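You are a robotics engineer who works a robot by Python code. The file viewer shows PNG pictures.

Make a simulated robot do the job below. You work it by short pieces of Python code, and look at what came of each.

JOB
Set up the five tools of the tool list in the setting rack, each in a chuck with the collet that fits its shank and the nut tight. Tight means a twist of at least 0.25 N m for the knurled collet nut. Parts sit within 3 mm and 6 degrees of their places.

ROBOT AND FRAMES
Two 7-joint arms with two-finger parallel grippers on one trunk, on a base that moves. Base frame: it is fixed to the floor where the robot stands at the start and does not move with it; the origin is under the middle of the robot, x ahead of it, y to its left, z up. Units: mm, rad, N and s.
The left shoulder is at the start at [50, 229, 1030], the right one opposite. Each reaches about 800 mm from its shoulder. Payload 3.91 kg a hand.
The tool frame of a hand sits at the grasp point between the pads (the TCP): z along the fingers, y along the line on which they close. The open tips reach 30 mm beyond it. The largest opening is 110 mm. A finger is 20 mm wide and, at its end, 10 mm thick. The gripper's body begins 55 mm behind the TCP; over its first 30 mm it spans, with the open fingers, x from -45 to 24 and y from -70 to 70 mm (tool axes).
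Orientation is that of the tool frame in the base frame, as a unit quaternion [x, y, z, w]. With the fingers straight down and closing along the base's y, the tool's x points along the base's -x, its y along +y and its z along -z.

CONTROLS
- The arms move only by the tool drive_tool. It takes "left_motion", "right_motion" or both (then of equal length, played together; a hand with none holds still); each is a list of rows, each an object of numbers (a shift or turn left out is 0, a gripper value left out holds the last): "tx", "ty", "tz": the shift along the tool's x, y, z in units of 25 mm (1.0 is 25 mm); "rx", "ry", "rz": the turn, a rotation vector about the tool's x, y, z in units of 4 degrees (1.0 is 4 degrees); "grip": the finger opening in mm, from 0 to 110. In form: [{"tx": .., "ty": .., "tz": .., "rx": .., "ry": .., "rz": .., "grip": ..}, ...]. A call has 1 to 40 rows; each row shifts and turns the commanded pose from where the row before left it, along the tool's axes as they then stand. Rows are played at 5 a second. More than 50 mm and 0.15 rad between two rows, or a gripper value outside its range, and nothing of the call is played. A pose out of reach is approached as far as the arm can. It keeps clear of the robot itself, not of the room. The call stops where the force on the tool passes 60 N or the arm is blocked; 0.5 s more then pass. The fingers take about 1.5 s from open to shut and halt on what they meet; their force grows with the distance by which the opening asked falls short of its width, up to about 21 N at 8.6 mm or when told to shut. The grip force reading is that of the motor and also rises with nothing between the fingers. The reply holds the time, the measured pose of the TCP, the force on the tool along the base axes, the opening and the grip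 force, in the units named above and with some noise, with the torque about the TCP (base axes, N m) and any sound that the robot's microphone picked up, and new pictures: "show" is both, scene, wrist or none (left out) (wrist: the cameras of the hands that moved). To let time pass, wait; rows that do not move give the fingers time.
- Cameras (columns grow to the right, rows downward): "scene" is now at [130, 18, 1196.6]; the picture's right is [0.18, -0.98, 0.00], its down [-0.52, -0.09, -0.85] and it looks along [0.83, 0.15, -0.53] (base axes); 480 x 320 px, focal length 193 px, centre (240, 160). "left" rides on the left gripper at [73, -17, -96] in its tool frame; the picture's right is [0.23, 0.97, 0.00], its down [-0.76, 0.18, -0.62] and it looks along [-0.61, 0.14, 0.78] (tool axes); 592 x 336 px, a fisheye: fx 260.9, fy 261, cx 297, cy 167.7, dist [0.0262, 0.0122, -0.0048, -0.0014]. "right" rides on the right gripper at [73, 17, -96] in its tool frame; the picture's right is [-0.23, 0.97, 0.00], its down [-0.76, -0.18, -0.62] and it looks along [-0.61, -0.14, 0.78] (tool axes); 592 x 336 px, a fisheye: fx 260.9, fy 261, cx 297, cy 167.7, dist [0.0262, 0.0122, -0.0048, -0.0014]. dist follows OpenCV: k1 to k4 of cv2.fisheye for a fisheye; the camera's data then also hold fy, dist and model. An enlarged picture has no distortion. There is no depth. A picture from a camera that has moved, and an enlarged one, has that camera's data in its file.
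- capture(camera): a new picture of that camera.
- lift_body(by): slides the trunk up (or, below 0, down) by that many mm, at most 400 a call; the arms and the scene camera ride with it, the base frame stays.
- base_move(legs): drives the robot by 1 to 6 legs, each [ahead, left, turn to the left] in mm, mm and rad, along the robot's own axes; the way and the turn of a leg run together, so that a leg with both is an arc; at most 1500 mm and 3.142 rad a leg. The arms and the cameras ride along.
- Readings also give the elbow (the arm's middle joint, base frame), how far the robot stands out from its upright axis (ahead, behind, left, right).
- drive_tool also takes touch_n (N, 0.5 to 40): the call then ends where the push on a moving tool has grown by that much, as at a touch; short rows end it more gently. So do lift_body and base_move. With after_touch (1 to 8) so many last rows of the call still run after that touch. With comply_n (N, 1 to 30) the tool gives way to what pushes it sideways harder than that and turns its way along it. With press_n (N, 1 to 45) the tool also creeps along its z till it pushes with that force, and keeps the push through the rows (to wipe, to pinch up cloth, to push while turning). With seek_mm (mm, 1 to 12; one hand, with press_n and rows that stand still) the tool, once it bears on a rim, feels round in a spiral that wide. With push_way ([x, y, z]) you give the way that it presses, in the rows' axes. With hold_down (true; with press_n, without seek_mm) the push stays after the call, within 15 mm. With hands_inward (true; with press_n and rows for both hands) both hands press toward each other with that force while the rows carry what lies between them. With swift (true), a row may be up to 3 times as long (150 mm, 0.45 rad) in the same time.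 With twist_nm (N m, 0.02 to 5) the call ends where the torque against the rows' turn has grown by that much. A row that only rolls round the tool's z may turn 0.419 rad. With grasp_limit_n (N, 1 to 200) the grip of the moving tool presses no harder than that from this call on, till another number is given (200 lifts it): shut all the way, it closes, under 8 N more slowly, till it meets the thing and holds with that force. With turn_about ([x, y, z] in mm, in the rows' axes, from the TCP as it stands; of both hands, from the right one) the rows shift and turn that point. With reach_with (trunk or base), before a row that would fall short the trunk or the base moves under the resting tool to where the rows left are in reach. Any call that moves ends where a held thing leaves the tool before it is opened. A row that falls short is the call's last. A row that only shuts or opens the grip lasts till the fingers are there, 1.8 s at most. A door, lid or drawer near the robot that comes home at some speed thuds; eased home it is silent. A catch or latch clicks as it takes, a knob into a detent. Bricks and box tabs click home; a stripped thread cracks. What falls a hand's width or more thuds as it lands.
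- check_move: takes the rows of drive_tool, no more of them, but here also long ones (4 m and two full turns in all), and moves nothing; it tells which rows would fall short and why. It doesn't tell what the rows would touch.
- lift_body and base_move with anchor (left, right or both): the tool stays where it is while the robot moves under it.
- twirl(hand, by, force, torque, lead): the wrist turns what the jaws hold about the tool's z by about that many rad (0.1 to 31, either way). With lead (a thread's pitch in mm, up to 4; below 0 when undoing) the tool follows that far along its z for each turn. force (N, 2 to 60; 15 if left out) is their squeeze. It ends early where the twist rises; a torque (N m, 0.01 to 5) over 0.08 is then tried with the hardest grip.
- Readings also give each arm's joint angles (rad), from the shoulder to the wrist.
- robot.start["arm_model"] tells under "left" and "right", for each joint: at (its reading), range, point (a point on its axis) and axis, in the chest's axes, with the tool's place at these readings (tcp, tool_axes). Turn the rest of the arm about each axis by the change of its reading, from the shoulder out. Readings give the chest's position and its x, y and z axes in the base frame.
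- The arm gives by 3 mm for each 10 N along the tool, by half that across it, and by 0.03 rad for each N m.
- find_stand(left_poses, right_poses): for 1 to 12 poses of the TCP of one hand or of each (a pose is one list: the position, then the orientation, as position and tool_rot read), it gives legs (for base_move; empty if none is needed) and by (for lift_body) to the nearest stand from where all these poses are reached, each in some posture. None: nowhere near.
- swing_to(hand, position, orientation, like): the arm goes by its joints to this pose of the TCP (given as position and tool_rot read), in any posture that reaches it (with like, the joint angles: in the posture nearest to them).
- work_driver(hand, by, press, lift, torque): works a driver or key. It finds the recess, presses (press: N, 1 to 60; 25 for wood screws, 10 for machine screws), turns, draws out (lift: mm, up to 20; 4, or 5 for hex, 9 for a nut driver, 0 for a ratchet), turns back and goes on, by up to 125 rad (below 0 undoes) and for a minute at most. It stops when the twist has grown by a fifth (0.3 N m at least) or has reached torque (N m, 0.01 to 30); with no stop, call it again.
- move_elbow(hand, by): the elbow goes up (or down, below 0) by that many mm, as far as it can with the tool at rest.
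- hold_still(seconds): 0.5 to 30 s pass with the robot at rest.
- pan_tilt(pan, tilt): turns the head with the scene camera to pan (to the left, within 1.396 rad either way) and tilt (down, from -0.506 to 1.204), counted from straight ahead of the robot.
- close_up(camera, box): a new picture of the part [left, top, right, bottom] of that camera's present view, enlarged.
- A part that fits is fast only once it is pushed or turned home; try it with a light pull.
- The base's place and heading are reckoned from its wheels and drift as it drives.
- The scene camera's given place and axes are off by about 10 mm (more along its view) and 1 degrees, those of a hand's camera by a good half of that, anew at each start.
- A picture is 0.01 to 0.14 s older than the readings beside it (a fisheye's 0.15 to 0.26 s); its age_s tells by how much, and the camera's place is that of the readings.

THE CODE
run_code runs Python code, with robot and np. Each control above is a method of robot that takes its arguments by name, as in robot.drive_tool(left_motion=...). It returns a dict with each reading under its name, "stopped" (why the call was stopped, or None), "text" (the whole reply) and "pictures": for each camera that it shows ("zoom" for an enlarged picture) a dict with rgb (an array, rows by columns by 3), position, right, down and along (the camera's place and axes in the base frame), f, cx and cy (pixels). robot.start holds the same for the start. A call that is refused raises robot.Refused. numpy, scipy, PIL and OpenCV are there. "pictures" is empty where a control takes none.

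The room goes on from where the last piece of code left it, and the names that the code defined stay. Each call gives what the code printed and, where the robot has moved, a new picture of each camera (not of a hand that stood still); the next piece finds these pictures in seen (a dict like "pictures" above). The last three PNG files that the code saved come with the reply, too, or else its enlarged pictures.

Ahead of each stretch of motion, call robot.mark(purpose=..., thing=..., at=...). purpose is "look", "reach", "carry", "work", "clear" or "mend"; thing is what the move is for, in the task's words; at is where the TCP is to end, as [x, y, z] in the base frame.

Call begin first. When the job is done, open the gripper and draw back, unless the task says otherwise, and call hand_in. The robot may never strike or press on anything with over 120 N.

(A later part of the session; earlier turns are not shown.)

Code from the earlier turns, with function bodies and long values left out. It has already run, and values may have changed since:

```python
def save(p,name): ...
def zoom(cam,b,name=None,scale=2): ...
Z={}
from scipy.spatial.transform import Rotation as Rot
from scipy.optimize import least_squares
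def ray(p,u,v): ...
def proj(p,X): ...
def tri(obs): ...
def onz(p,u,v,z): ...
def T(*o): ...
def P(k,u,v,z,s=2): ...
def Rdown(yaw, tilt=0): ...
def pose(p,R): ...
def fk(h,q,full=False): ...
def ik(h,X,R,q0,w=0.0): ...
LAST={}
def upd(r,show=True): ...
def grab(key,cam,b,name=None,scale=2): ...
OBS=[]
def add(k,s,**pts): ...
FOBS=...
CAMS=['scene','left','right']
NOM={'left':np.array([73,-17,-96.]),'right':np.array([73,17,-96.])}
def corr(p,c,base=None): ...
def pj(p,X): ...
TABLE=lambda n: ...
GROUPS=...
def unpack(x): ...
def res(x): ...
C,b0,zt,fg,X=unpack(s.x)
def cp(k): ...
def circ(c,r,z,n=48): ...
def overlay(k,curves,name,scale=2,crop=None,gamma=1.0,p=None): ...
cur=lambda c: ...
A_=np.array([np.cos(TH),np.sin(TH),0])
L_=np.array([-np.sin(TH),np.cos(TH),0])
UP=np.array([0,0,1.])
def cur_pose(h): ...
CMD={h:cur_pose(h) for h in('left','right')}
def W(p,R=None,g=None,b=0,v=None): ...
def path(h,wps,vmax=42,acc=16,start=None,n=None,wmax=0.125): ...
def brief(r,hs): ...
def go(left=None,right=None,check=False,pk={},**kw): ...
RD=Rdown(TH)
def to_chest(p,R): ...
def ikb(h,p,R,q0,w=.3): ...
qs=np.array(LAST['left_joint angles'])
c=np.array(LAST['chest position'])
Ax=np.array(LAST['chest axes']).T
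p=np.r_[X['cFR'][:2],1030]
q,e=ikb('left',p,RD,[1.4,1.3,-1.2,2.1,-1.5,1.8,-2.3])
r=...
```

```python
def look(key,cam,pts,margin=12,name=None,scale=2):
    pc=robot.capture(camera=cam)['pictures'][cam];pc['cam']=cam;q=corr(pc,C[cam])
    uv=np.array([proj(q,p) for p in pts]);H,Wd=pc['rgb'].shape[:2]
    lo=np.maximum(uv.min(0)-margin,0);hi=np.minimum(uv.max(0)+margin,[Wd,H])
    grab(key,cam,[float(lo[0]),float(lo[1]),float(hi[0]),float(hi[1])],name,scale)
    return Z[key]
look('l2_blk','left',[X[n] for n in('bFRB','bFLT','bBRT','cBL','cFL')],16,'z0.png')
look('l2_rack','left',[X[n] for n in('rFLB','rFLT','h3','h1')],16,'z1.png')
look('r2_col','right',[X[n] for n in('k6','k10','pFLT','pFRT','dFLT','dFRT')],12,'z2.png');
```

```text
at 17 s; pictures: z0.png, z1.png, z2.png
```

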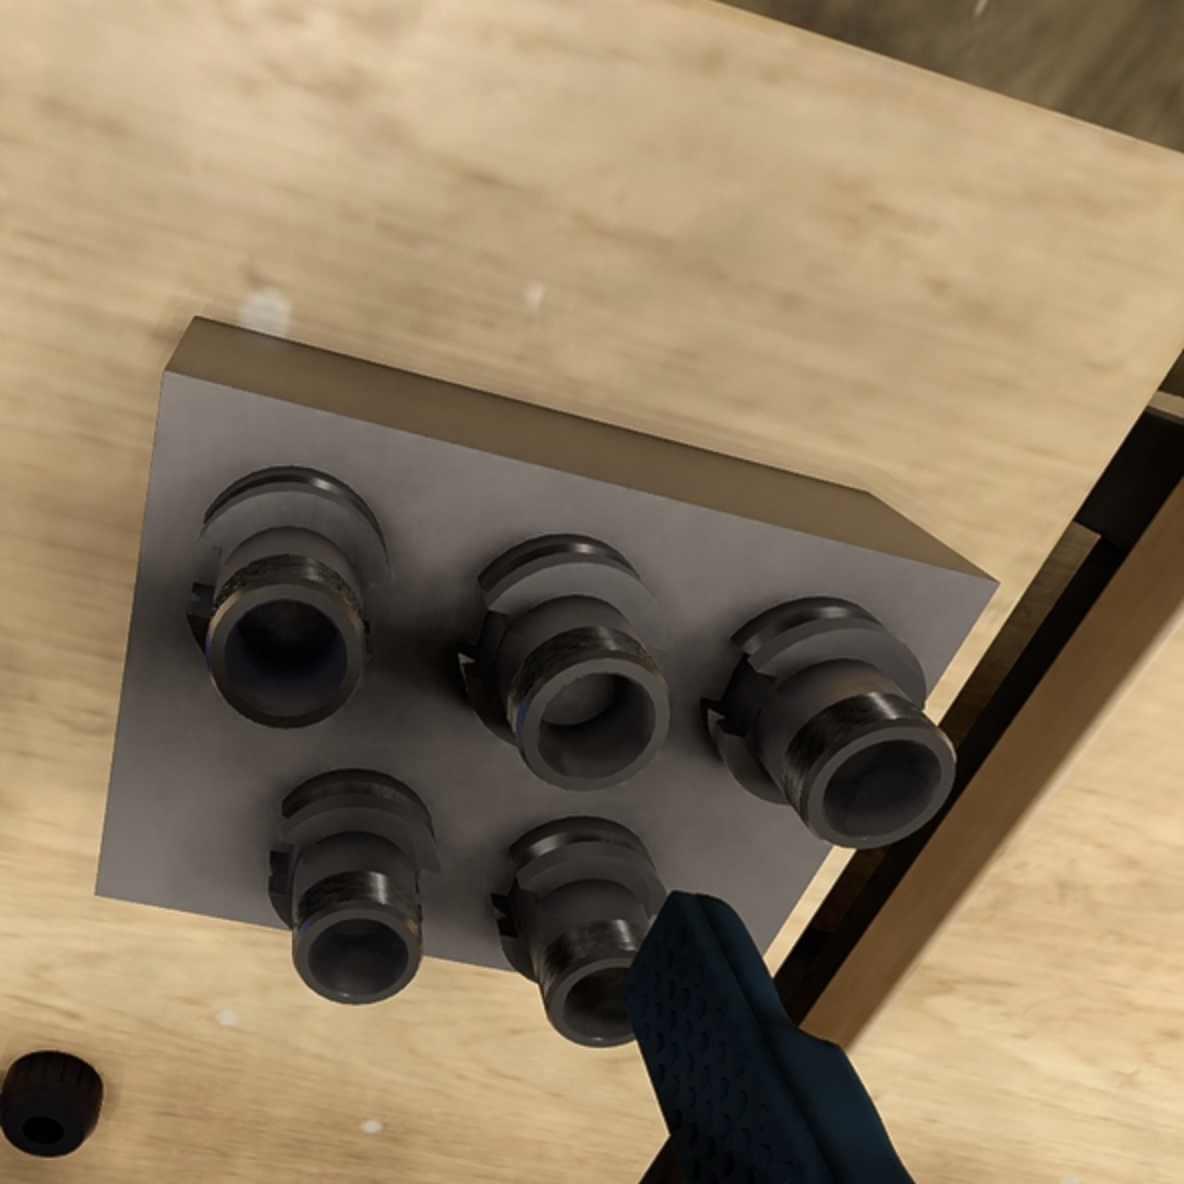

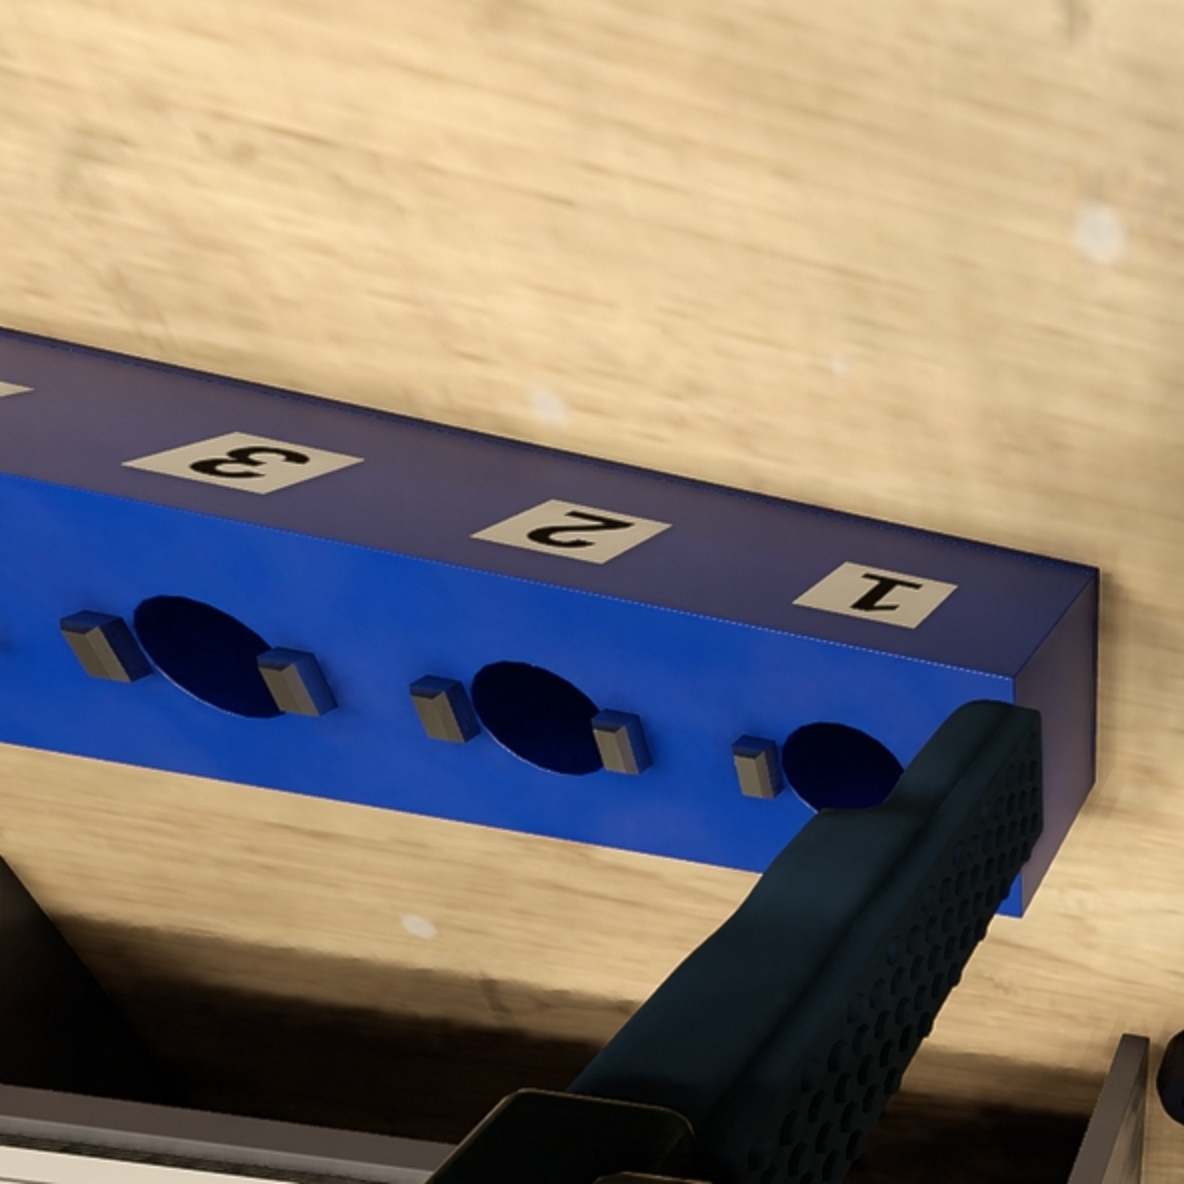

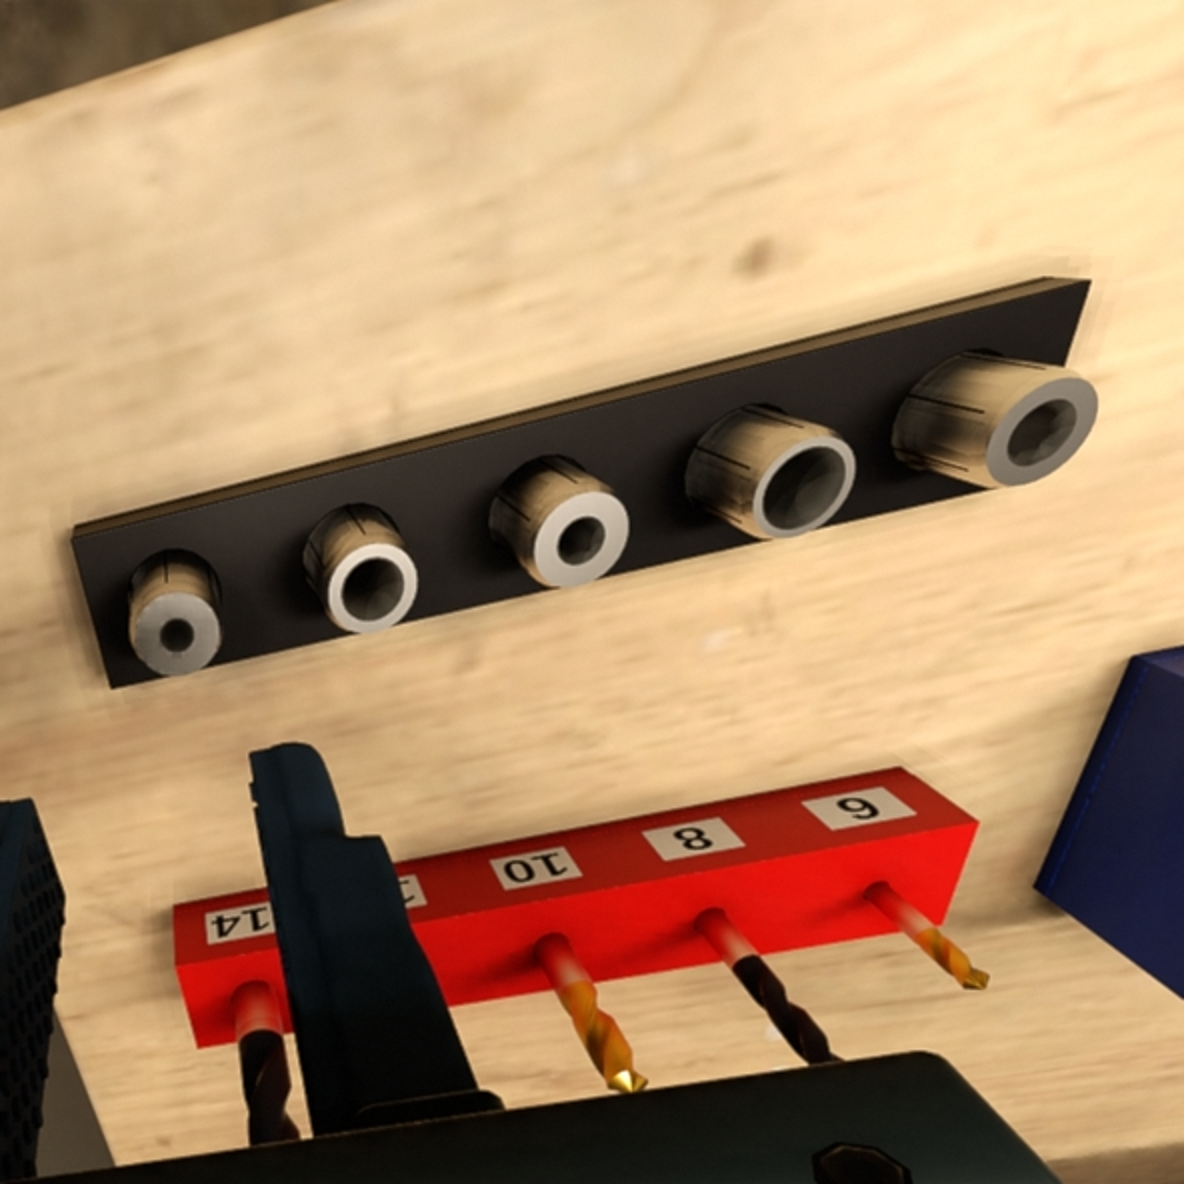

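```python
add('l2_blk',2,bFRB=(195,316),bFRT=(164,370),bFLB=(866,490),bFLT=(999,582),bBRT=(95,895),sp7=(226,1017),sp8=(371,1126),cFR=(286,653),cFM=(595,719),cFL=(881,786),cBR=(357,952),nL=(43,1129))
add('l2_rack',2,rFLB=(1099,568),rFLT=(1013,679),rBLT=(1022,917),sp1=(1100,233),sp3=(547,405),sp4=(418,926),stL=(1149,1036),h2=(541,718))
add('r2_col',2,k6=(176,634),k12=(373,588),k8=(581,538),k14=(804,487),k10=(1042,432),pFRT=(72,538),pFLT=(1092,280),dFLB=(901,767),dFLT=(978,822),dFRT=(176,965),t6=(979,983),t10=(628,1085),rFRB=(1130,657),rBRB=(1033,887))
from scipy.ndimage import map_coordinates,gaussian_filter
from scipy.sparse import lil_matrix
def shot(k): return (Z[k]['cam'],)+tuple(np.round(Z[k]['position'],1))
SH={}
def cp(k):
    p=corr(Z[k],C[Z[k]['cam']],b0 if Z[k].get('st',1)==0 else None)
    return corr(p,SH[shot(k)]) if shot(k) in SH else p
def camtcp(p):
    h=p['cam'];Bt={'left':np.array([[0.23,0.97,0],[-0.76,0.18,-0.62],[-0.61,0.14,0.78]]),'right':np.array([[-0.23,0.97,0],[-0.76,-0.18,-0.62],[-0.61,-0.14,0.78]])}[h]
    Bt=BT.get(h,Bt.T);B=np.array([p['right'],p['down'],p['along']]).T
    R=Rot.from_matrix(B@np.linalg.inv(Bt));return np.array(p['position'])-R.apply(NOM[h]),R
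BT={}
for h,ks in dict(left=['l_rack','l2_blk'],right=['r_rack','r2_col']).items():
    M=[Rot.from_quat(Z[k]['q']).inv()*Rot.from_matrix(np.array([Z[k]['right'],Z[k]['down'],Z[k]['along']]).T) for k in ks]
    print(h,np.degrees((M[0].inv()*M[1]).as_rotvec()));BT[h]=Rot.concatenate(M).mean().as_matrix()
def solve(verbose=True):
    global C,b0,zt,fg,X,SH
    nm=sorted({o[1] for o in OBS});keys=sorted({o[0] for o in OBS}|{f[0] for f in FOBS});sh=sorted({shot(k) for k in keys})
    for n in nm:
        if n not in X:
            ob=[(cp(k),u,v) for k,m,u,v in OBS if m==n];X[n]=tri(ob)[0] if len({shot(k) for k,m,u,v in OBS if m==n})>1 else onz(*ob[0],zt)
    sc=np.array([1,1,1,.001,.001,.001]);o1=27+6*len(sh);ni={n:i for i,n in enumerate(nm)}
    byk={k:(np.array([ni[o[1]] for o in OBS if o[0]==k],int),np.array([o[2:4] for o in OBS if o[0]==k]).reshape(-1,2),np.array([0.6 if o[1][0] in 'rbdp' else 0.9 for o in OBS if o[0]==k])) for k in keys}
    FT={k:camtcp(Z[k]) for k in {f[0] for f in FOBS}}
    def f(x):
        Cc={c:x[6*i:6*i+6]*sc for i,c in enumerate(CAMS)};b=x[18:24]*sc;z=x[24];g=x[25:27];P=x[o1:].reshape(-1,3);r=[];PC={}
        for k in keys:
            p=corr(Z[k],Cc[Z[k]['cam']],b if Z[k].get('st',1)==0 else None);PC[k]=p
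            i=sh.index(shot(k));p=corr(p,x[27+6*i:33+6*i]*sc);ii,uv,sg=byk[k]
            if len(ii):
                d=P[ii]-p['position'];zz=d@p['along'];r.append(((np.c_[p['cx']+p['f']*(d@p['right'])/zz,p['cy']+p['f']*(d@p['down'])/zz]-uv)/sg[:,None]).ravel())
        for fo in FOBS:
            k,sx,sy,u,v=fo[:5];gp=fo[5] if len(fo)>5 else 110;t,R=FT[k];r.append((pj(PC[k],t+R.apply([sx*g[0],sy*gp/2,g[1]]))-[u/2,v/2])/1.5)
        r.append([(g[0]-9.5)/1,(g[1]-30)/1]);r.append(x[:24]/[8,8,12,14,14,14,5,5,6,9,9,9,5,5,6,9,9,9,10,10,1,2,2,15])
        r.append(x[27:o1]/np.tile([.5,.5,.5,1,1,1],len(sh)))
        for n in nm:
            if TABLE(n): r.append([(P[ni[n],2]-z)/.3])
            if n[0] in 'rbd' and n.endswith('B') and n[:-1]+'T' in ni: r.append((P[ni[n],:2]-P[ni[n[:-1]+'T'],:2])/.3)
        for gr in GROUPS.values():
            zs=np.array([P[ni[n],2] for n in gr]);r.append((zs-zs.mean())/.3)
        return np.concatenate(r)
    x0=np.r_[np.concatenate([C[c]/sc for c in CAMS]),b0/sc,zt,fg,np.concatenate([SH.get(s_,np.zeros(6))/sc for s_ in sh]),np.concatenate([X[n] for n in nm])]
    s=least_squares(f,x0,loss='soft_l1',f_scale=2,max_nfev=15);x=s.x
    C={c:x[6*i:6*i+6]*sc for i,c in enumerate(CAMS)};b0=x[18:24]*sc;zt=x[24];fg=x[25:27];SH={s_:x[27+6*i:33+6*i]*sc for i,s_ in enumerate(sh)}
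    for n in nm: X[n]=x[o1+3*ni[n]:o1+3*ni[n]+3]
    print('rms',np.sqrt(np.mean(s.fun**2)),'zt',zt,'fg',fg)
    sd=np.sqrt(np.diag(np.linalg.pinv(s.jac.T@s.jac)))
    for i,c in enumerate(CAMS): print(c,C[c][:3],np.degrees(C[c][3:]),'sd',sd[6*i:6*i+6])
    if verbose:
        for s_ in sh: print(s_[0],np.array(s_[1:]),SH[s_]/sc)
        print({n:list(np.round(X[n],1)) for n in nm if n[0] in 'hcknt'}.__repr__().replace('np.float64',''))
    for k,n,u,v in OBS:
        e=pj(cp(k),X[n])-[u,v]
        if np.abs(e).max()>1.8: print('big',k,n,e)
solve()
```

```text
left [ 0.08  0.26 -0.08]
right [-0.08 -0.13 -0.27]
rms 0.5038249620280169 zt 797.5260178211552 fg [ 9.44 29.58]
scene [ 5.77 -4.39 17.38] [ 0.01 -0.29  0.04] sd [0.86 1.05 1.01 1.68 1.46 1.27]
left [ 3.88 -9.1  -4.7 ] [ 0.31 -0.19 -0.03] sd [0.31 0.68 0.91 1.56 1.32 1.3 ]
right [-1.71  0.44 -0.01] [-0.08 -0.16 -0.36] sd [0.3  0.7  0.9  1.97 1.33 1.24]
left [ 262.5  228.2 1236.9] [-0.09  0.44  0.   -0.65  0.16  0.26]
left [ 597.2  318.9 1357.3] [-0.48 -0.02  0.32 -0.11 -0.35  1.08]
left [ 607.8  397.6 1126.2] [ 0.37 -0.23 -0.37  0.69  0.   -1.37]
right [ 396.5  -88.  1149.7] [-0.   -0.14 -0.05  0.03 -0.16 -0.39]
right [ 745.6 -306.7 1055. ] [-0.21 -0.19  0.13  0.28 -0.26 -0.05]
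right [ 794.    35.9 1269.1] [ 0.41  0.11 -0.2  -0.19  0.54  0.31]
scene [ 130.    18.  1196.6] [-0.03  0.22 -0.09 -0.45 -0.04 -0.29]
scene [ 496.8   63.9 1280.1] [ 0.05 -0.23  0.11  0.45  0.02  0.29]
{'cBL': [(720.2), (541.5), (925.2)], 'cBR': [(735.0), (478.2), (925.1)], 'cFL': [(645.0), (557.0), (925.2)], 'cFM': [(659.6), (493.5), (925.1)], 'cFR': [(674.4), (430.5), (925.1)], 'h1': [(801.1), (311.1), (876.8)], 'h2': [(817.5), (237.9), (877.0)], 'h3': [(835.0), (165.0), (876.9)], 'h4': [(852.2), (91.8), (876.9)], 'h5': [(869.3), (18.6), (876.9)], 'k10': [(780.1), (-125.6), (837.9)], 'k12': [(811.1), (-257.1), (838.0)], 'k14': [(790.4), (-169.4), (837.9)], 'k6': [(821.5), (-301.2), (838.0)], 'k8': [(800.6), (-213.4), (837.9)], 'nF': [(683.2), (13.4), (825.4)], 'nL': [(944.5), (445.4), (825.4)], 'nR1': [(1184.2), (-78.8), (825.4)], 'nR2': [(1074.7), (-89.4), (825.4)], 'nR3': [(1039.9), (-186.9), (825.4)], 't10': [(917.5), (-185.5), (889.0)], 't12': [(927.6), (-230.1), (927.4)], 't14': [(936.6), (-271.9), (911.6)], 't6': [(896.7), (-97.5), (872.8)], 't8': [(906.6), (-141.2), (937.5)]}
at 17 s; pictures: none, as the robot has not moved
```

```python
r=robot.capture(camera='left');print(r.keys(),r['text'],r['pictures']['left']['position'])
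r=upd(robot.hold_still(seconds=0.5),False);brief(r,['left','right'])
for h in('left','right'):
    pc=robot.capture(camera=h)['pictures'][h];pc['cam']=h;t,R=camtcp(pc);print(h,pc['position'],t-CMD[h][0],np.degrees((R*CMD[h][1].inv()).as_rotvec()))
def slots(c):
    out=[]
    for sa in(-8,8):
        for sl_ in(-1,1):
            out+=[c+A_*sa+L_*sl_*t+UP*(-31) for t in np.linspace(16.3,21.5,5)]
    return out
overlay('l_blk',[slots(X[n]) for n in GROUPS['ch']],'z0.png',3,crop=[90,190,500,520],gamma=.6)
look('l2_c','left',[X['cFR'],X['cFR']-UP*50],22)
overlay('l2_c',[circ(X['cFR'],12,X['cFR'][2]),slots(X['cFR']),circ(X['cFR'],23,X['cFR'][2]-31)],'z1.png',1.6,gamma=.5)
```

```text
dict_keys(['stopped', 'text', 'taken', 'pictures']) taken [ 607.8  397.6 1126.2]
left p [ 674.7  432.6 1029.9] err [ 0.72  0.2  -0.1 ] rot err [ 0.1   0.13 -0.  ] F [0.9, -0.1, -0.3] T [-0.01, 0.02, -0.02] gap 109.8 0.0 q [1.377, 1.299, -1.108, 2.124, -1.468, 1.836, -2.293]
right p [ 820.3 -307.2  959.8] err [-0.75 -1.54 -0.2 ] rot err [-0.03  0.23 -0.24] F [-0.3, -0.3, 0.6] T [-0.01, -0.01, 0.0] gap 32.3 0.1 q [1.649, 1.564, -1.658, 2.007, 1.571, -1.567, 0.424]
t 17.2 chest [387.8, 40.6, 1151.5] [389.0, 43.6, 0.21] stopped: None ['stops so far: 1']
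left [ 607.6  397.8 1126.6] [ 0.61 -1.37  0.46] [0.07 0.15 0.01]
right [ 745.5 -306.7 1055.2] [-0.76 -1.35 -0.93] [-0.04  0.1  -0.17]
at 17 s; pictures: scene, z0.png, z1.png
```

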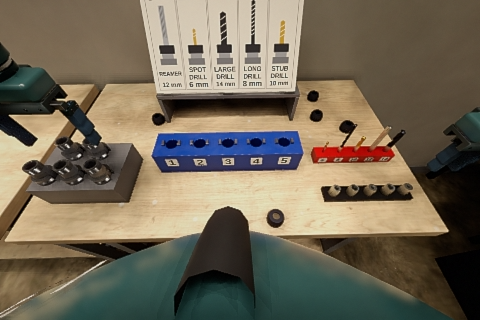

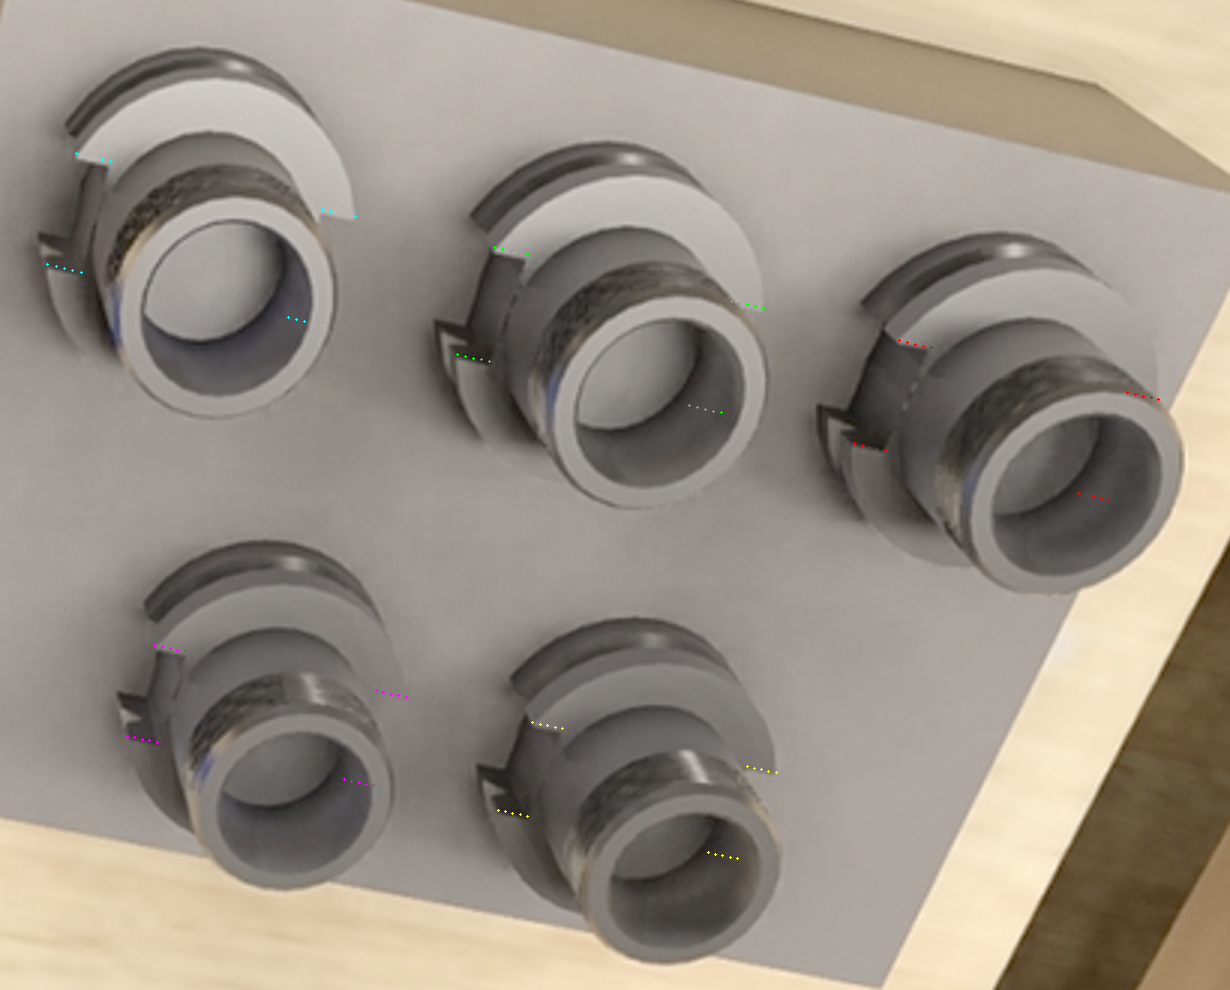

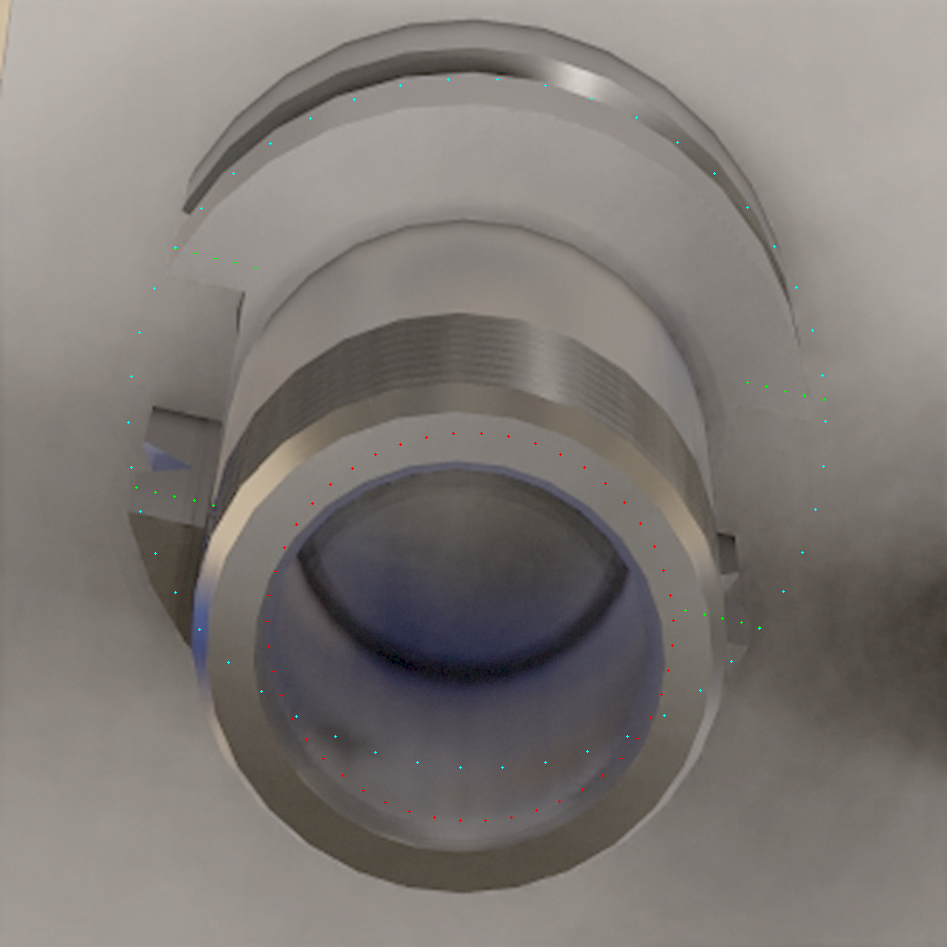

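```python
def fitcirc(k,c,r,z=None,p=None,search=2.5,sign=0,show=False,freer=False,ang=None):
    p=p or cp(k);g=Z[k]['rgb'].astype(float);g=np.log(g.mean(2)+8);g=gaussian_filter(g,1.0);z=c[2] if z is None else z
    T_=np.linspace(0,2*np.pi,72,endpoint=False) if ang is None else ang
    def pjv(Q):
        d=Q-p['position'];zz=d@p['along'];return p['cx']+p['f']*(d@p['right'])/zz-.5,p['cy']+p['f']*(d@p['down'])/zz-.5
    px=np.linalg.norm(np.array(c)-p['position'])/p['f']
    def score(x,y,r):
        o=[]
        for rr in (r-px,r+px):
            u,v=pjv(np.c_[x+rr*np.cos(T_),y+rr*np.sin(T_),np.full(len(T_),z)]);o.append(map_coordinates(g,[v,u],order=1,mode='nearest'))
        d=o[1]-o[0];d=np.abs(d) if sign==0 else d*sign
        return np.mean(np.sign(d)*np.sqrt(np.abs(d)))
    best=(c[0],c[1],r)
    for rng,st in((search,max(.25,px*.7)),(.4,.1),(.1,.03)):
        o=np.arange(-rng,rng+1e-6,st);rs=[best[2]] if not freer else best[2]+np.linspace(-1,1,7)*min(rng,.75)
        best=max(((best[0]+a,best[1]+b,q) for a in o for b in o for q in rs),key=lambda t:score(*t))
    return np.array([best[0],best[1],z]),best[2],score(*best)
for k in ['l2_c','l2_blk','l_c1','l_blk']:
    print(k,Z[k]['f'],Z[k]['cx'],Z[k]['cy'],Z[k]['position'],fitcirc(k,X['cFR'],11.8,freer=True))
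print(X['cFR'])
overlay('l2_blk',[circ(X['cFR'],12,X['cFR'][2]),slots(X['cFR']),circ(X['cFR'],23,X['cFR'][2]-31)],'z1.png',6,crop=[70,220,220,380],gamma=.5)
```

```text
l2_c 2208.4 336.5 995.1 [ 607.6  397.8 1126.6] (array([676.39, 430.69, 925.12]), np.float64(12.200000000000001), np.float64(0.4521248207437607))
l2_blk 532.1 154.4 469.9 [ 607.8  397.6 1126.2] (array([675.75, 430.89, 925.12]), np.float64(12.083333333333334), np.float64(0.5820386829844131))
l_c1 2040.8 -169.2 1100.3 [ 597.2  318.9 1357.3] (array([674.95, 430.65, 925.12]), np.float64(12.083333333333334), np.float64(0.7699664559958721))
l_blk 982.3 8.3 684.5 [ 597.2  318.9 1357.3] (array([675.  , 430.68, 925.12]), np.float64(12.116666666666667), np.float64(0.7410633995804924))
[674.4  430.48 925.12]
at 17 s; pictures: z1.png
```

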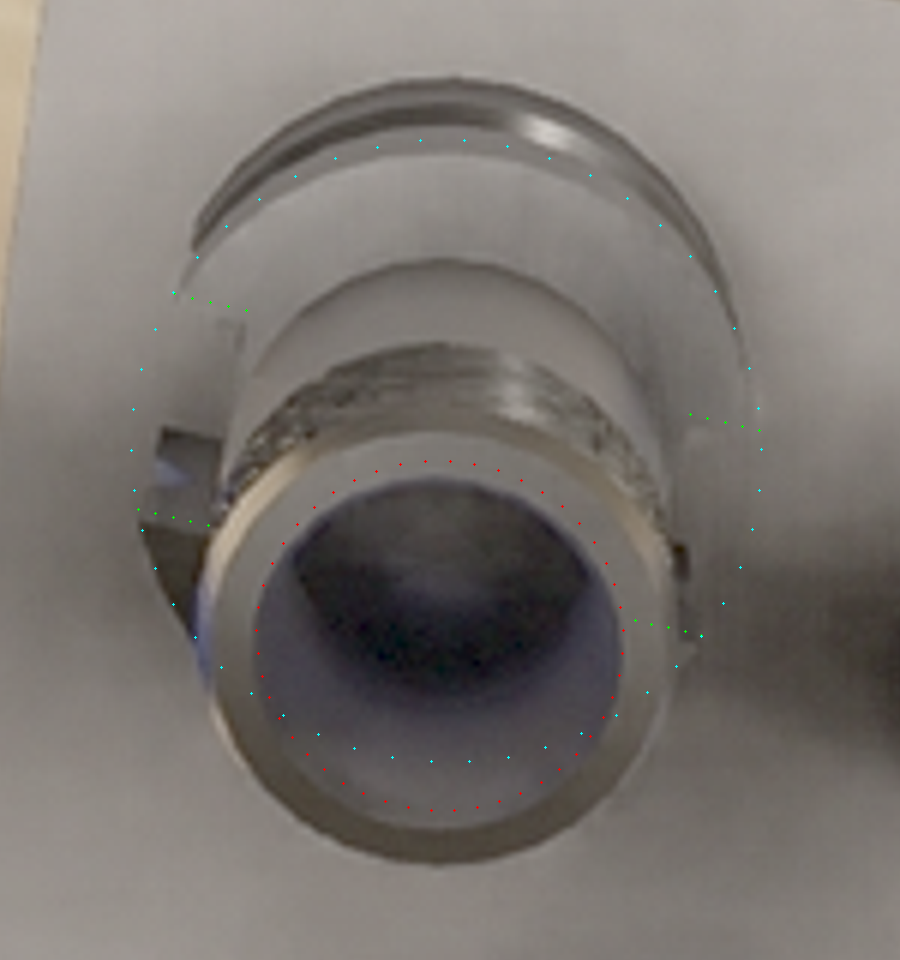

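```python
for k,n,r in [('r_rack','h4',16),('l_rack','h2',16),('r2_col','k8',10),('r2_col','k6',10),('r_nuts','nR2',8.5)]:
    print(k,n,fitcirc(k,X[n],r,freer=True),X[n])
RAD=dict(c=12.1,h=16.1,k=10.0,n=8.5)
```

```text
r_rack h4 (array([852.55,  91.59, 876.85]), np.float64(16.283333333333335), np.float64(0.9219979554413695)) [852.19  91.81 876.85]
l_rack h2 (array([817.94, 238.29, 877.  ]), np.float64(16.0), np.float64(0.9684627625709273)) [817.48 237.94 877.  ]
r2_col k8 (array([ 801.09, -213.22,  837.95]), np.float64(9.966666666666667), np.float64(0.7208560810152692)) [ 800.58 -213.37  837.95]
r2_col k6 (array([ 821.16, -301.55,  837.98]), np.float64(10.6), np.float64(0.6838258071147041)) [ 821.5  -301.19  837.98]
r_nuts nR2 (array([1075.04,  -89.56,  825.36]), np.float64(8.316666666666666), np.float64(0.6131196907390509)) [1074.75  -89.43  825.36]
at 17 s; pictures: none, as the robot has not moved
```

```python
RAD=dict(c=12.1,h=16.1,k=10.0,n=8.4)
KB=dict(k6=3.3,k8=4.3,k10=5.3,k12=6.3,k14=7.3)
for n in KB: print(n,fitcirc('r2_col',X[n],KB[n],freer=True,search=1.5,sign=1),fitcirc('r2_col',X[n],10,search=1.5,sign=-1))
def refit():
    for i,(k,n,u,v) in enumerate(OBS):
        if n[0] in RAD and not(n[0]=='n' and Z[k]['cam']=='scene' and False):
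            p=cp(k);c0=onz(p,u,v,X[n][2])
            if n[0]=='k': c,r,s=fitcirc(k,c0,KB[n]+.1,search=1.2,sign=1)
            else: c,r,s=fitcirc(k,c0,RAD[n[0]],search=1.6,sign=1 if n[0]=='h' else 0)
            uv=pj(p,c);OBS[i]=(k,n,uv[0],uv[1])
            if np.linalg.norm(c-c0)>1.2: print(k,n,c-c0,round(s,2))
refit();solve()
```

```text
k6 (array([ 821.93, -300.94,  837.98]), np.float64(3.683333333333333), np.float64(0.9639739574772683)) (array([ 820.88, -301.84,  837.98]), 10, np.float64(0.5162818678531765))
k8 (array([ 801.13, -213.18,  837.95]), np.float64(4.733333333333333), np.float64(1.0524506521940413)) (array([ 800.93, -213.29,  837.95]), 10, np.float64(0.6710113719416364))
k10 (array([ 780.28, -125.62,  837.89]), np.float64(5.9), np.float64(0.8136469342704261)) (array([ 778.1 , -126.62,  837.89]), 10, np.float64(0.041404969397798044))
k12 (array([ 811.66, -257.  ,  837.95]), np.float64(6.733333333333333), np.float64(1.0285808540267984)) (array([ 811.41, -257.16,  837.95]), 10, np.float64(0.7518199602845228))
k14 (array([ 790.69, -169.36,  837.94]), np.float64(7.8), np.float64(0.9885476327842624)) (array([ 790.66, -169.46,  837.94]), 10, np.float64(0.5233160459569676))
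l_rack nL [1.81 0.98 0.  ] 0.63
l_red k14 [-0.94  1.03  0.  ] 0.99
l_red k8 [-0.98  1.1   0.  ] 0.82
l_red k12 [-0.72  1.18  0.  ] 0.95
l_red k6 [-1.54  1.27  0.  ] 0.84
s_nuts nR3 [-1.22  0.05  0.  ] 0.56
l2_blk cFR [1.45 0.64 0.  ] 0.58
l2_blk cFM [1.62 1.39 0.  ] 0.55
l2_blk cBR [1.59 1.21 0.  ] 0.55
rms 0.4927698176203089 zt 797.658087220981 fg [ 9.44 29.58]
scene [ 5.84 -4.7  17.53] [ 0.02 -0.29  0.03] sd [0.86 1.05 1.01 1.68 1.46 1.28]
left [ 3.87 -9.27 -4.62] [ 0.25 -0.19 -0.05] sd [0.31 0.68 0.91 1.56 1.32 1.33]
right [-1.69  0.22 -0.13] [-0.17 -0.17 -0.34] sd [0.3  0.7  0.9  1.97 1.33 1.24]
left [ 262.5  228.2 1236.9] [-0.13  0.44  0.03 -0.61  0.08  0.31]
left [ 597.2  318.9 1357.3] [-0.46  0.16  0.29  0.29 -0.39  1.2 ]
left [ 607.8  397.6 1126.2] [ 0.29 -0.45 -0.31  0.22  0.05 -1.66]
right [ 396.5  -88.  1149.7] [ 0.02 -0.17 -0.09  0.1  -0.05 -0.44]
right [ 745.6 -306.7 1055. ] [-0.25 -0.19  0.14  0.12 -0.32  0.11]
right [ 794.    35.9 1269.1] [ 0.51  0.11 -0.26 -0.11  0.53  0.22]
scene [ 130.    18.  1196.6] [-0.03  0.22 -0.08 -0.43 -0.02 -0.31]
scene [ 496.8   63.9 1280.1] [ 0.05 -0.24  0.1   0.43 -0.01  0.32]
{'cBL': [(721.3), (542.4), (925.0)], 'cBR': [(736.2), (479.0), (925.1)], 'cFL': [(645.8), (557.6), (925.0)], 'cFM': [(660.6), (494.1), (925.1)], 'cFR': [(675.5), (430.8), (925.1)], 'h1': [(801.3), (311.6), (876.8)], 'h2': [(818.3), (238.2), (876.8)], 'h3': [(835.7), (165.1), (876.8)], 'h4': [(852.9), (91.8), (876.8)], 'h5': [(870.0), (18.9), (876.8)], 'k10': [(780.6), (-125.3), (837.4)], 'k12': [(811.7), (-257.0), (837.5)], 'k14': [(791.0), (-169.3), (837.5)], 'k6': [(822.0), (-301.0), (837.5)], 'k8': [(801.2), (-213.1), (837.5)], 'nF': [(684.1), (13.0), (824.4)], 'nL': [(946.9), (446.2), (824.4)], 'nR1': [(1186.1), (-79.1), (824.4)], 'nR2': [(1076.3),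 (-89.8), (824.4)], 'nR3': [(1040.9), (-187.4), (824.4)], 't10': [(917.8), (-185.4), (889.1)], 't12': [(927.7), (-229.8), (927.8)], 't14': [(936.6), (-271.5), (912.0)], 't6': [(897.0), (-97.4), (873.0)], 't8': [(906.7), (-141.0), (937.9)]}
at 17 s; pictures: none, as the robot has not moved
```

```python
def sync(h,gain=1.0):
    pc=robot.capture(camera=h)['pictures'][h];pc['cam']=h;t,R=camtcp(pc);p,Rm=cur_pose(h)
    CMD[h]=(CMD[h][0]+gain*(t-CMD[h][0]),Rot.from_rotvec(gain*(Rot.concatenate([R,Rm]).mean()*CMD[h][1].inv()).as_rotvec())*CMD[h][1])
    return t
def mk(purpose,thing,p): robot.mark(purpose=purpose,thing=thing,at=[round(float(a),1) for a in p])
def grip(h,g,**kw):
    r=upd(robot.drive_tool(**{h+'_motion':[dict(grip=g)]},**kw),False);brief(r,[h]);return r
def at(n,z): return np.r_[X[n][:2],z]
sync('left');sync('right')
mk('reach','the first chuck',at('cFR',933))
go(left=[W(at('cFR',933),RD,g=46,v=12)])
grip('left',0)
def tcpnow(h): 
    pc=robot.capture(camera=h)['pictures'][h];pc['cam']=h;return camtcp(pc)
t,R=tcpnow('left');print(t)
look('lg','left',[t+R.apply([x,y,z]) for x in(-16,16) for y in(-25,25) for z in (8,35)],5)
c,r_,s_=fitcirc('lg',X['cFR'],12.1,search=2.5);print(c,s_,R.inv().apply(c-t))
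overlay('lg',[circ(c,12.1,c[2]),slots(c),[t+R.apply([x*9.44,y*15.5,29.6]) for x in(-1,1) for y in(-1,1)]],'z0.png',1.5,gamma=.6)
```

```text
left p [675.8 431.6 931.7] err [ 0.3   0.84 -1.3 ] rot err [ 0.1   0.13 -0.  ] F [-0.3, 0.1, 0.2] T [-0.01, 0.01, 0.03] gap 45.8 0.1 q [1.162, 1.325, -1.22, 2.147, -1.677, 1.587, -2.318]
t 19.4 chest [387.8, 40.5, 1151.5] [389.0, 43.6, 0.21] stopped: None ["left joints allow a turn about the tool's z of: [0.698, -5.236]", 'stops so far: 1']
left p [675.6 431.4 931.7] err [ 0.1   0.64 -1.3 ] rot err [ 0.14 -0.21 -0.01] F [-0.6, -0.3, 0.3] T [-0.03, -0.05, 0.01] gap 31.9 20.9 q [1.159, 1.33, -1.22, 2.154, -1.682, 1.58, -2.314]
t 20.1 chest [387.8, 40.6, 1151.5] [389.0, 43.6, 0.21] stopped: None ["left joints allow a turn about the tool's z of: [0.698, -5.236]", 'stops so far: 1']
[673.57 431.01 931.18]
[674.81 431.32 925.08] 0.44419330326825446 [-1.24  0.01  6.1 ]
at 20 s; pictures: scene, left, z0.png
```

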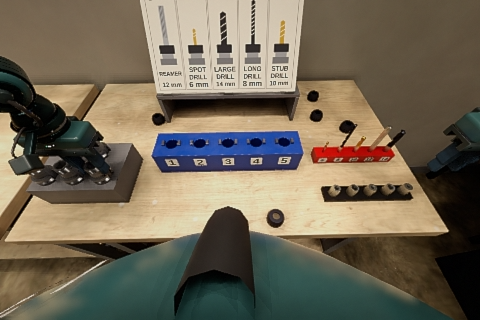

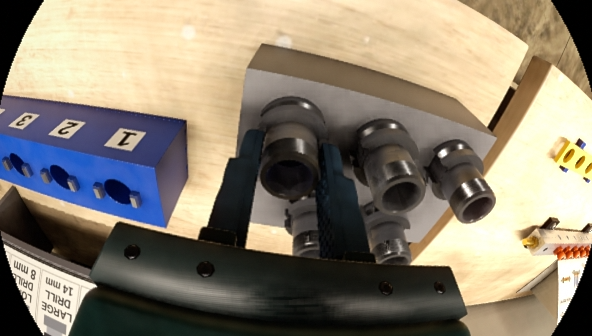

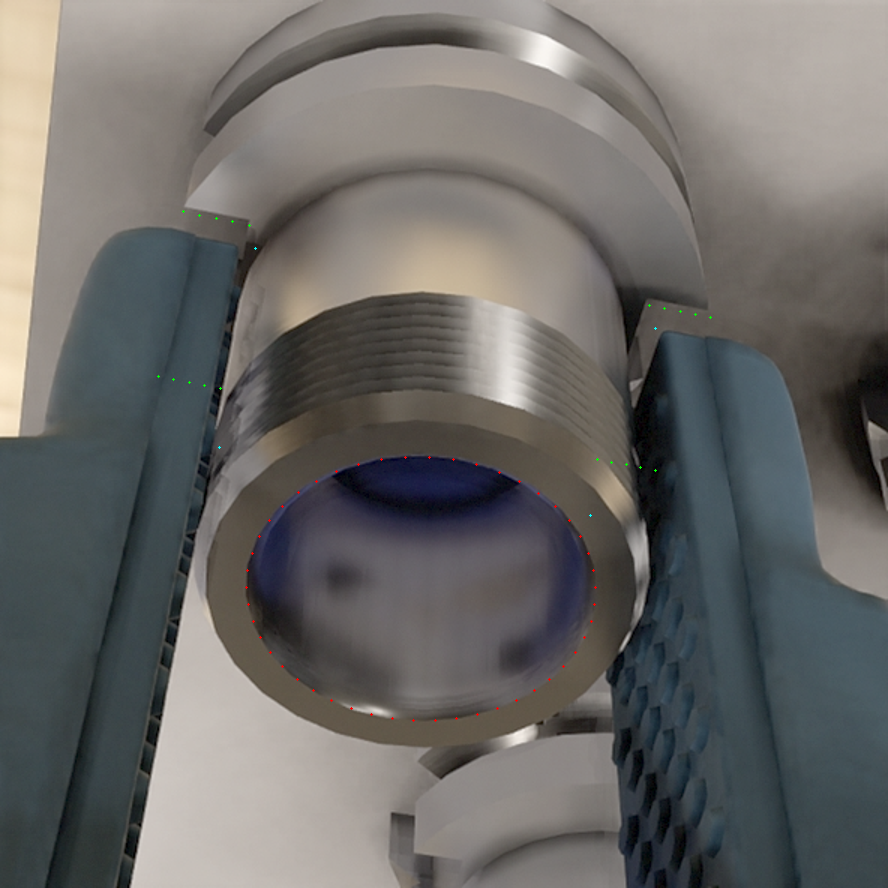

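```python
off=np.array([-1.24,0,6.1])
tg=at('h5',1022)-RD.apply([off[0],off[1],0])
mk('carry','the first chuck',np.r_[tg[:2],936])
p0=CMD['left'][0]
go(left=[W(p0+UP*75,RD,v=25,b=1),W(p0+UP*112,RD,b=30),W(np.r_[tg[:2],1044],RD,b=20),W(tg,RD)])
t,R=tcpnow('left');print(t-CMD['left'][0])
look('lh','left',[t+R.apply([0,0,6]),X['h5'],X['h5']+L_*40,X['h5']-L_*40,X['h5']-A_*40],25,'z0.png',1)
look('sh','scene',[t,X['h5']],20,'z1.png',2);
```

```text
left p [ 865.2   19.5 1021.1] err [-3.55  0.91 -0.9 ] rot err [-0.34 -0.04 -0.13] F [0.3, 0.7, -3.9] T [-0.03, -0.02, -0.03] gap 31.9 21.3 q [1.665, -0.168, -1.48, 1.08, -1.524, 1.676, -1.868]
t 23.9 chest [388.3, 40.4, 1147.3] [389.0, 43.6, 0.21] stopped: None ["left joints allow a turn about the tool's z of: [1.047, -4.887]", 'stops so far: 1']
[-3.88 -0.08 -1.38]
at 24 s; pictures: scene, left, z0.png, z1.png
```

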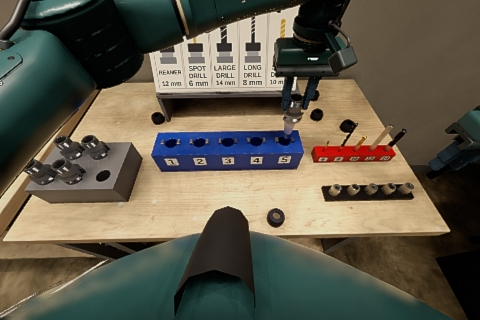

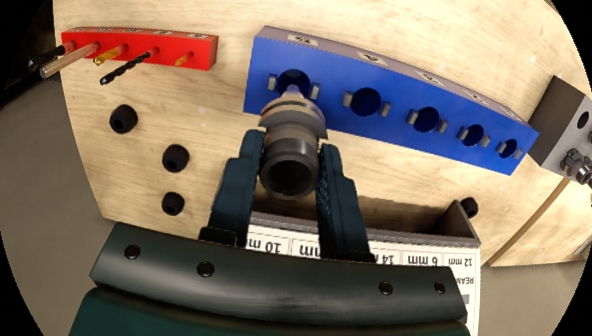

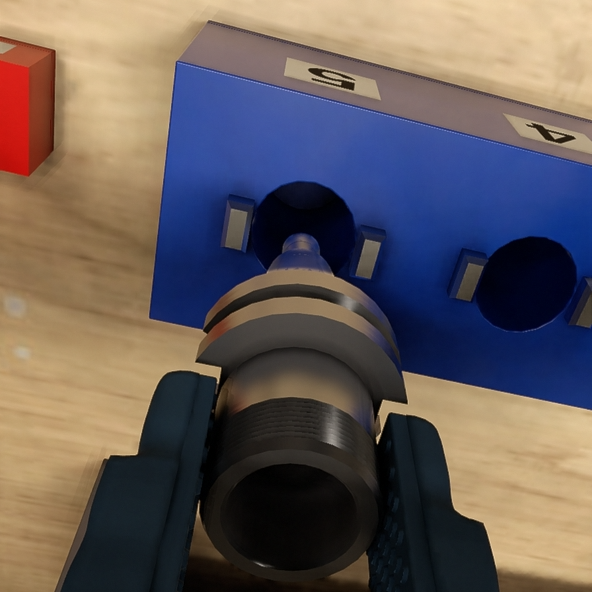

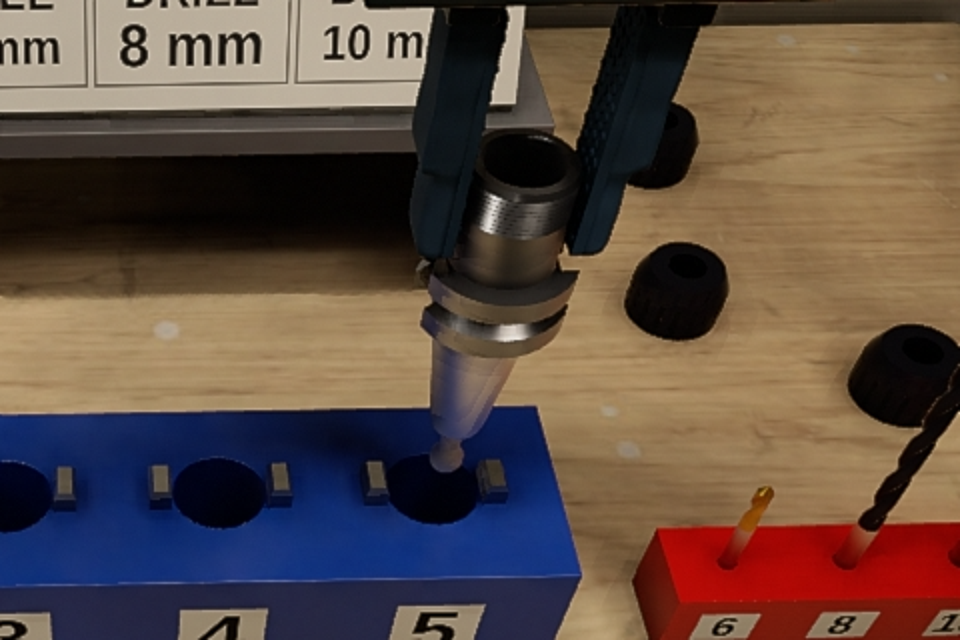

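```python
ch,_,s_=fitcirc('lh',X['h5'],16.1,search=3,sign=1);c4=fitcirc('lh',X['h4'],16.1,search=3,sign=1)[0]
t,R=camtcp(Z['lh']);cc,_,s2=fitcirc('lh',t+R.apply(off),12.1,search=2)
print(ch-X['h5'],c4-X['h4'],s_,'held',R.inv().apply(cc-t),s2)
add('lh',1,h5=pj(cp('lh'),ch),h4=pj(cp('lh'),c4),rFRT=(177,62),rFRB=(209,21),rBRT=(150,319),dFLT=(55,51),sp5=(14,306),sp6=(22,353))
sync('left')
tg=ch-RD.apply([off[0],off[1],0])
go(left=[W(np.r_[tg[:2],1000],RD,b=10,v=20),W(np.r_[tg[:2],952],RD,v=25)])
r=go(left=[W(np.r_[tg[:2],931],RD,v=3)],touch_n=7)
t,R=tcpnow('left');print(t)
```

```text
[-2.6  -0.08  0.  ] [-2.16 -0.55  0.  ] 0.48448929749296504 held [-1.38 -0.01  6.1 ] 0.525845232415511
left p [869.9  21.6 953. ] err [3.75 3.09 1.  ] rot err [ 0.23  0.03 -0.  ] F [0.3, -0.9, -4.6] T [0.02, 0.01, -0.01] gap 31.9 20.5 q [1.557, -0.164, -1.564, 1.087, -1.59, 1.576, -1.871]
t 25.3 chest [388.2, 40.4, 1147.3] [389.0, 43.6, 0.21] stopped: None ["left joints allow a turn about the tool's z of: [1.047, -4.887]", 'stops so far: 1']
left p [869.5  19.2 936.6] err [3.35 0.69 5.6 ] rot err [ 0.21  0.14 -0.01] F [-1.7, -0.4, -2.7] T [-0.06, 0.0, -0.01] gap 31.9 21.0 q [1.527, -0.168, -1.585, 1.08, -1.607, 1.548, -1.873]
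t 27.5 chest [388.0, 40.4, 1147.2] [389.0, 43.6, 0.21] stopped: stopped in row 7 (left hand): the force on the tool changed by as much as was asked; the commanded pose now lies on the row's line, as far along as the tool got ["left joints allow a turn about the tool's z of: [1.047, -4.887]", 'stops so far: 1', "stopped in row 7 (left hand): the force on the tool changed by as much as was asked; the commanded pose now lies on the row's line, as far along as the tool got"]
[867.9   19.58 935.6 ]
at 28 s; pictures: scene, left
```

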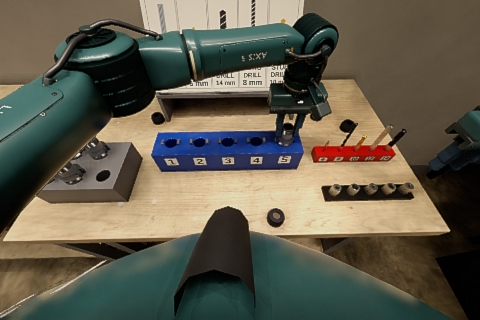

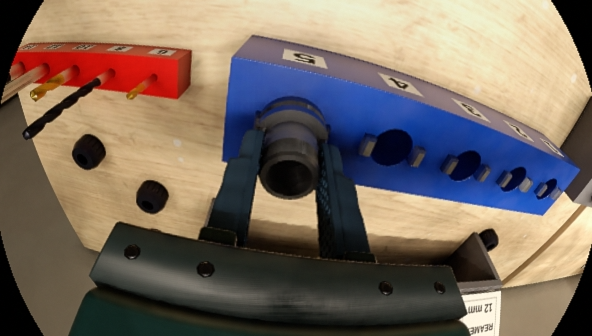

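```python
def release(h,g): return grip(h,g)
mk('clear','the first chuck',CMD['left'][0]+UP*50)
release('left',44)
p0=CMD['left'][0]
mk('reach','the second chuck',at('cBR',968))
go(left=[W(p0+UP*55,RD,b=25,g=44),W(at('cBR',990),RD,b=20),W(at('cBR',968),RD)])
def meas(h,n,r,z=None,key='m',search=3.5,sign=0,margin=14,name=None,P=None):
    P=X[n] if P is None else P;z=P[2] if z is None else z;c0=np.r_[P[:2],z]
    look(key,h,[c0+d*(r+4) for d in(A_,-A_,L_,-L_)],margin)
    c,_,s=fitcirc(key,c0,r,search=search,sign=sign)
    if h!='scene':
        t,R=camtcp(Z[key]);print('meas',n,'d model',c-c0,'score',round(s,2),'tcp-cmd',t-CMD[h][0],'in tool',R.inv().apply(c-t))
    if name: overlay(key,[circ(c,r,z)],name,1,gamma=.6)
    return c
cB=meas('left','cBR',12.1,name='z0.png')
look('sh','scene',[X['h5']+UP*55,X['h5'],X['h4']],14,'z1.png',2);
```

```text
left p [869.8  20.2 936.6] err [0.3 1.  0. ] rot err [ 0.01 -0.11  0.01] F [-0.5, -0.3, -0.7] T [0.02, 0.02, 0.02] gap 43.8 0.0 q [1.527, -0.169, -1.583, 1.073, -1.607, 1.548, -1.878]
t 28.1 chest [387.9, 40.4, 1147.3] [389.0, 43.6, 0.21] stopped: None ["left joints allow a turn about the tool's z of: [1.047, -4.887]", 'stops so far: 1']
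left p [735.3 479.8 967. ] err [-0.92  0.81 -1.  ] rot err [ 0.21  0.14 -0.  ] F [-0.1, 0.2, 0.1] T [-0.03, -0.02, 0.0] gap 43.8 0.0 q [1.504, 1.225, -1.475, 1.841, -1.587, 1.611, -2.506]
t 31.8 chest [387.5, 41.2, 1151.5] [389.0, 43.6, 0.21] stopped: None ["left joints allow a turn about the tool's z of: [0.349, -5.411]", 'stops so far: 1']
meas cBR d model [-2.05  0.96  0.  ] score 0.4 tcp-cmd [-1.97  1.05 -3.54] in tool [ 0.14 -0.04 39.4 ]
at 32 s; pictures: scene, left, z0.png, z1.png
```

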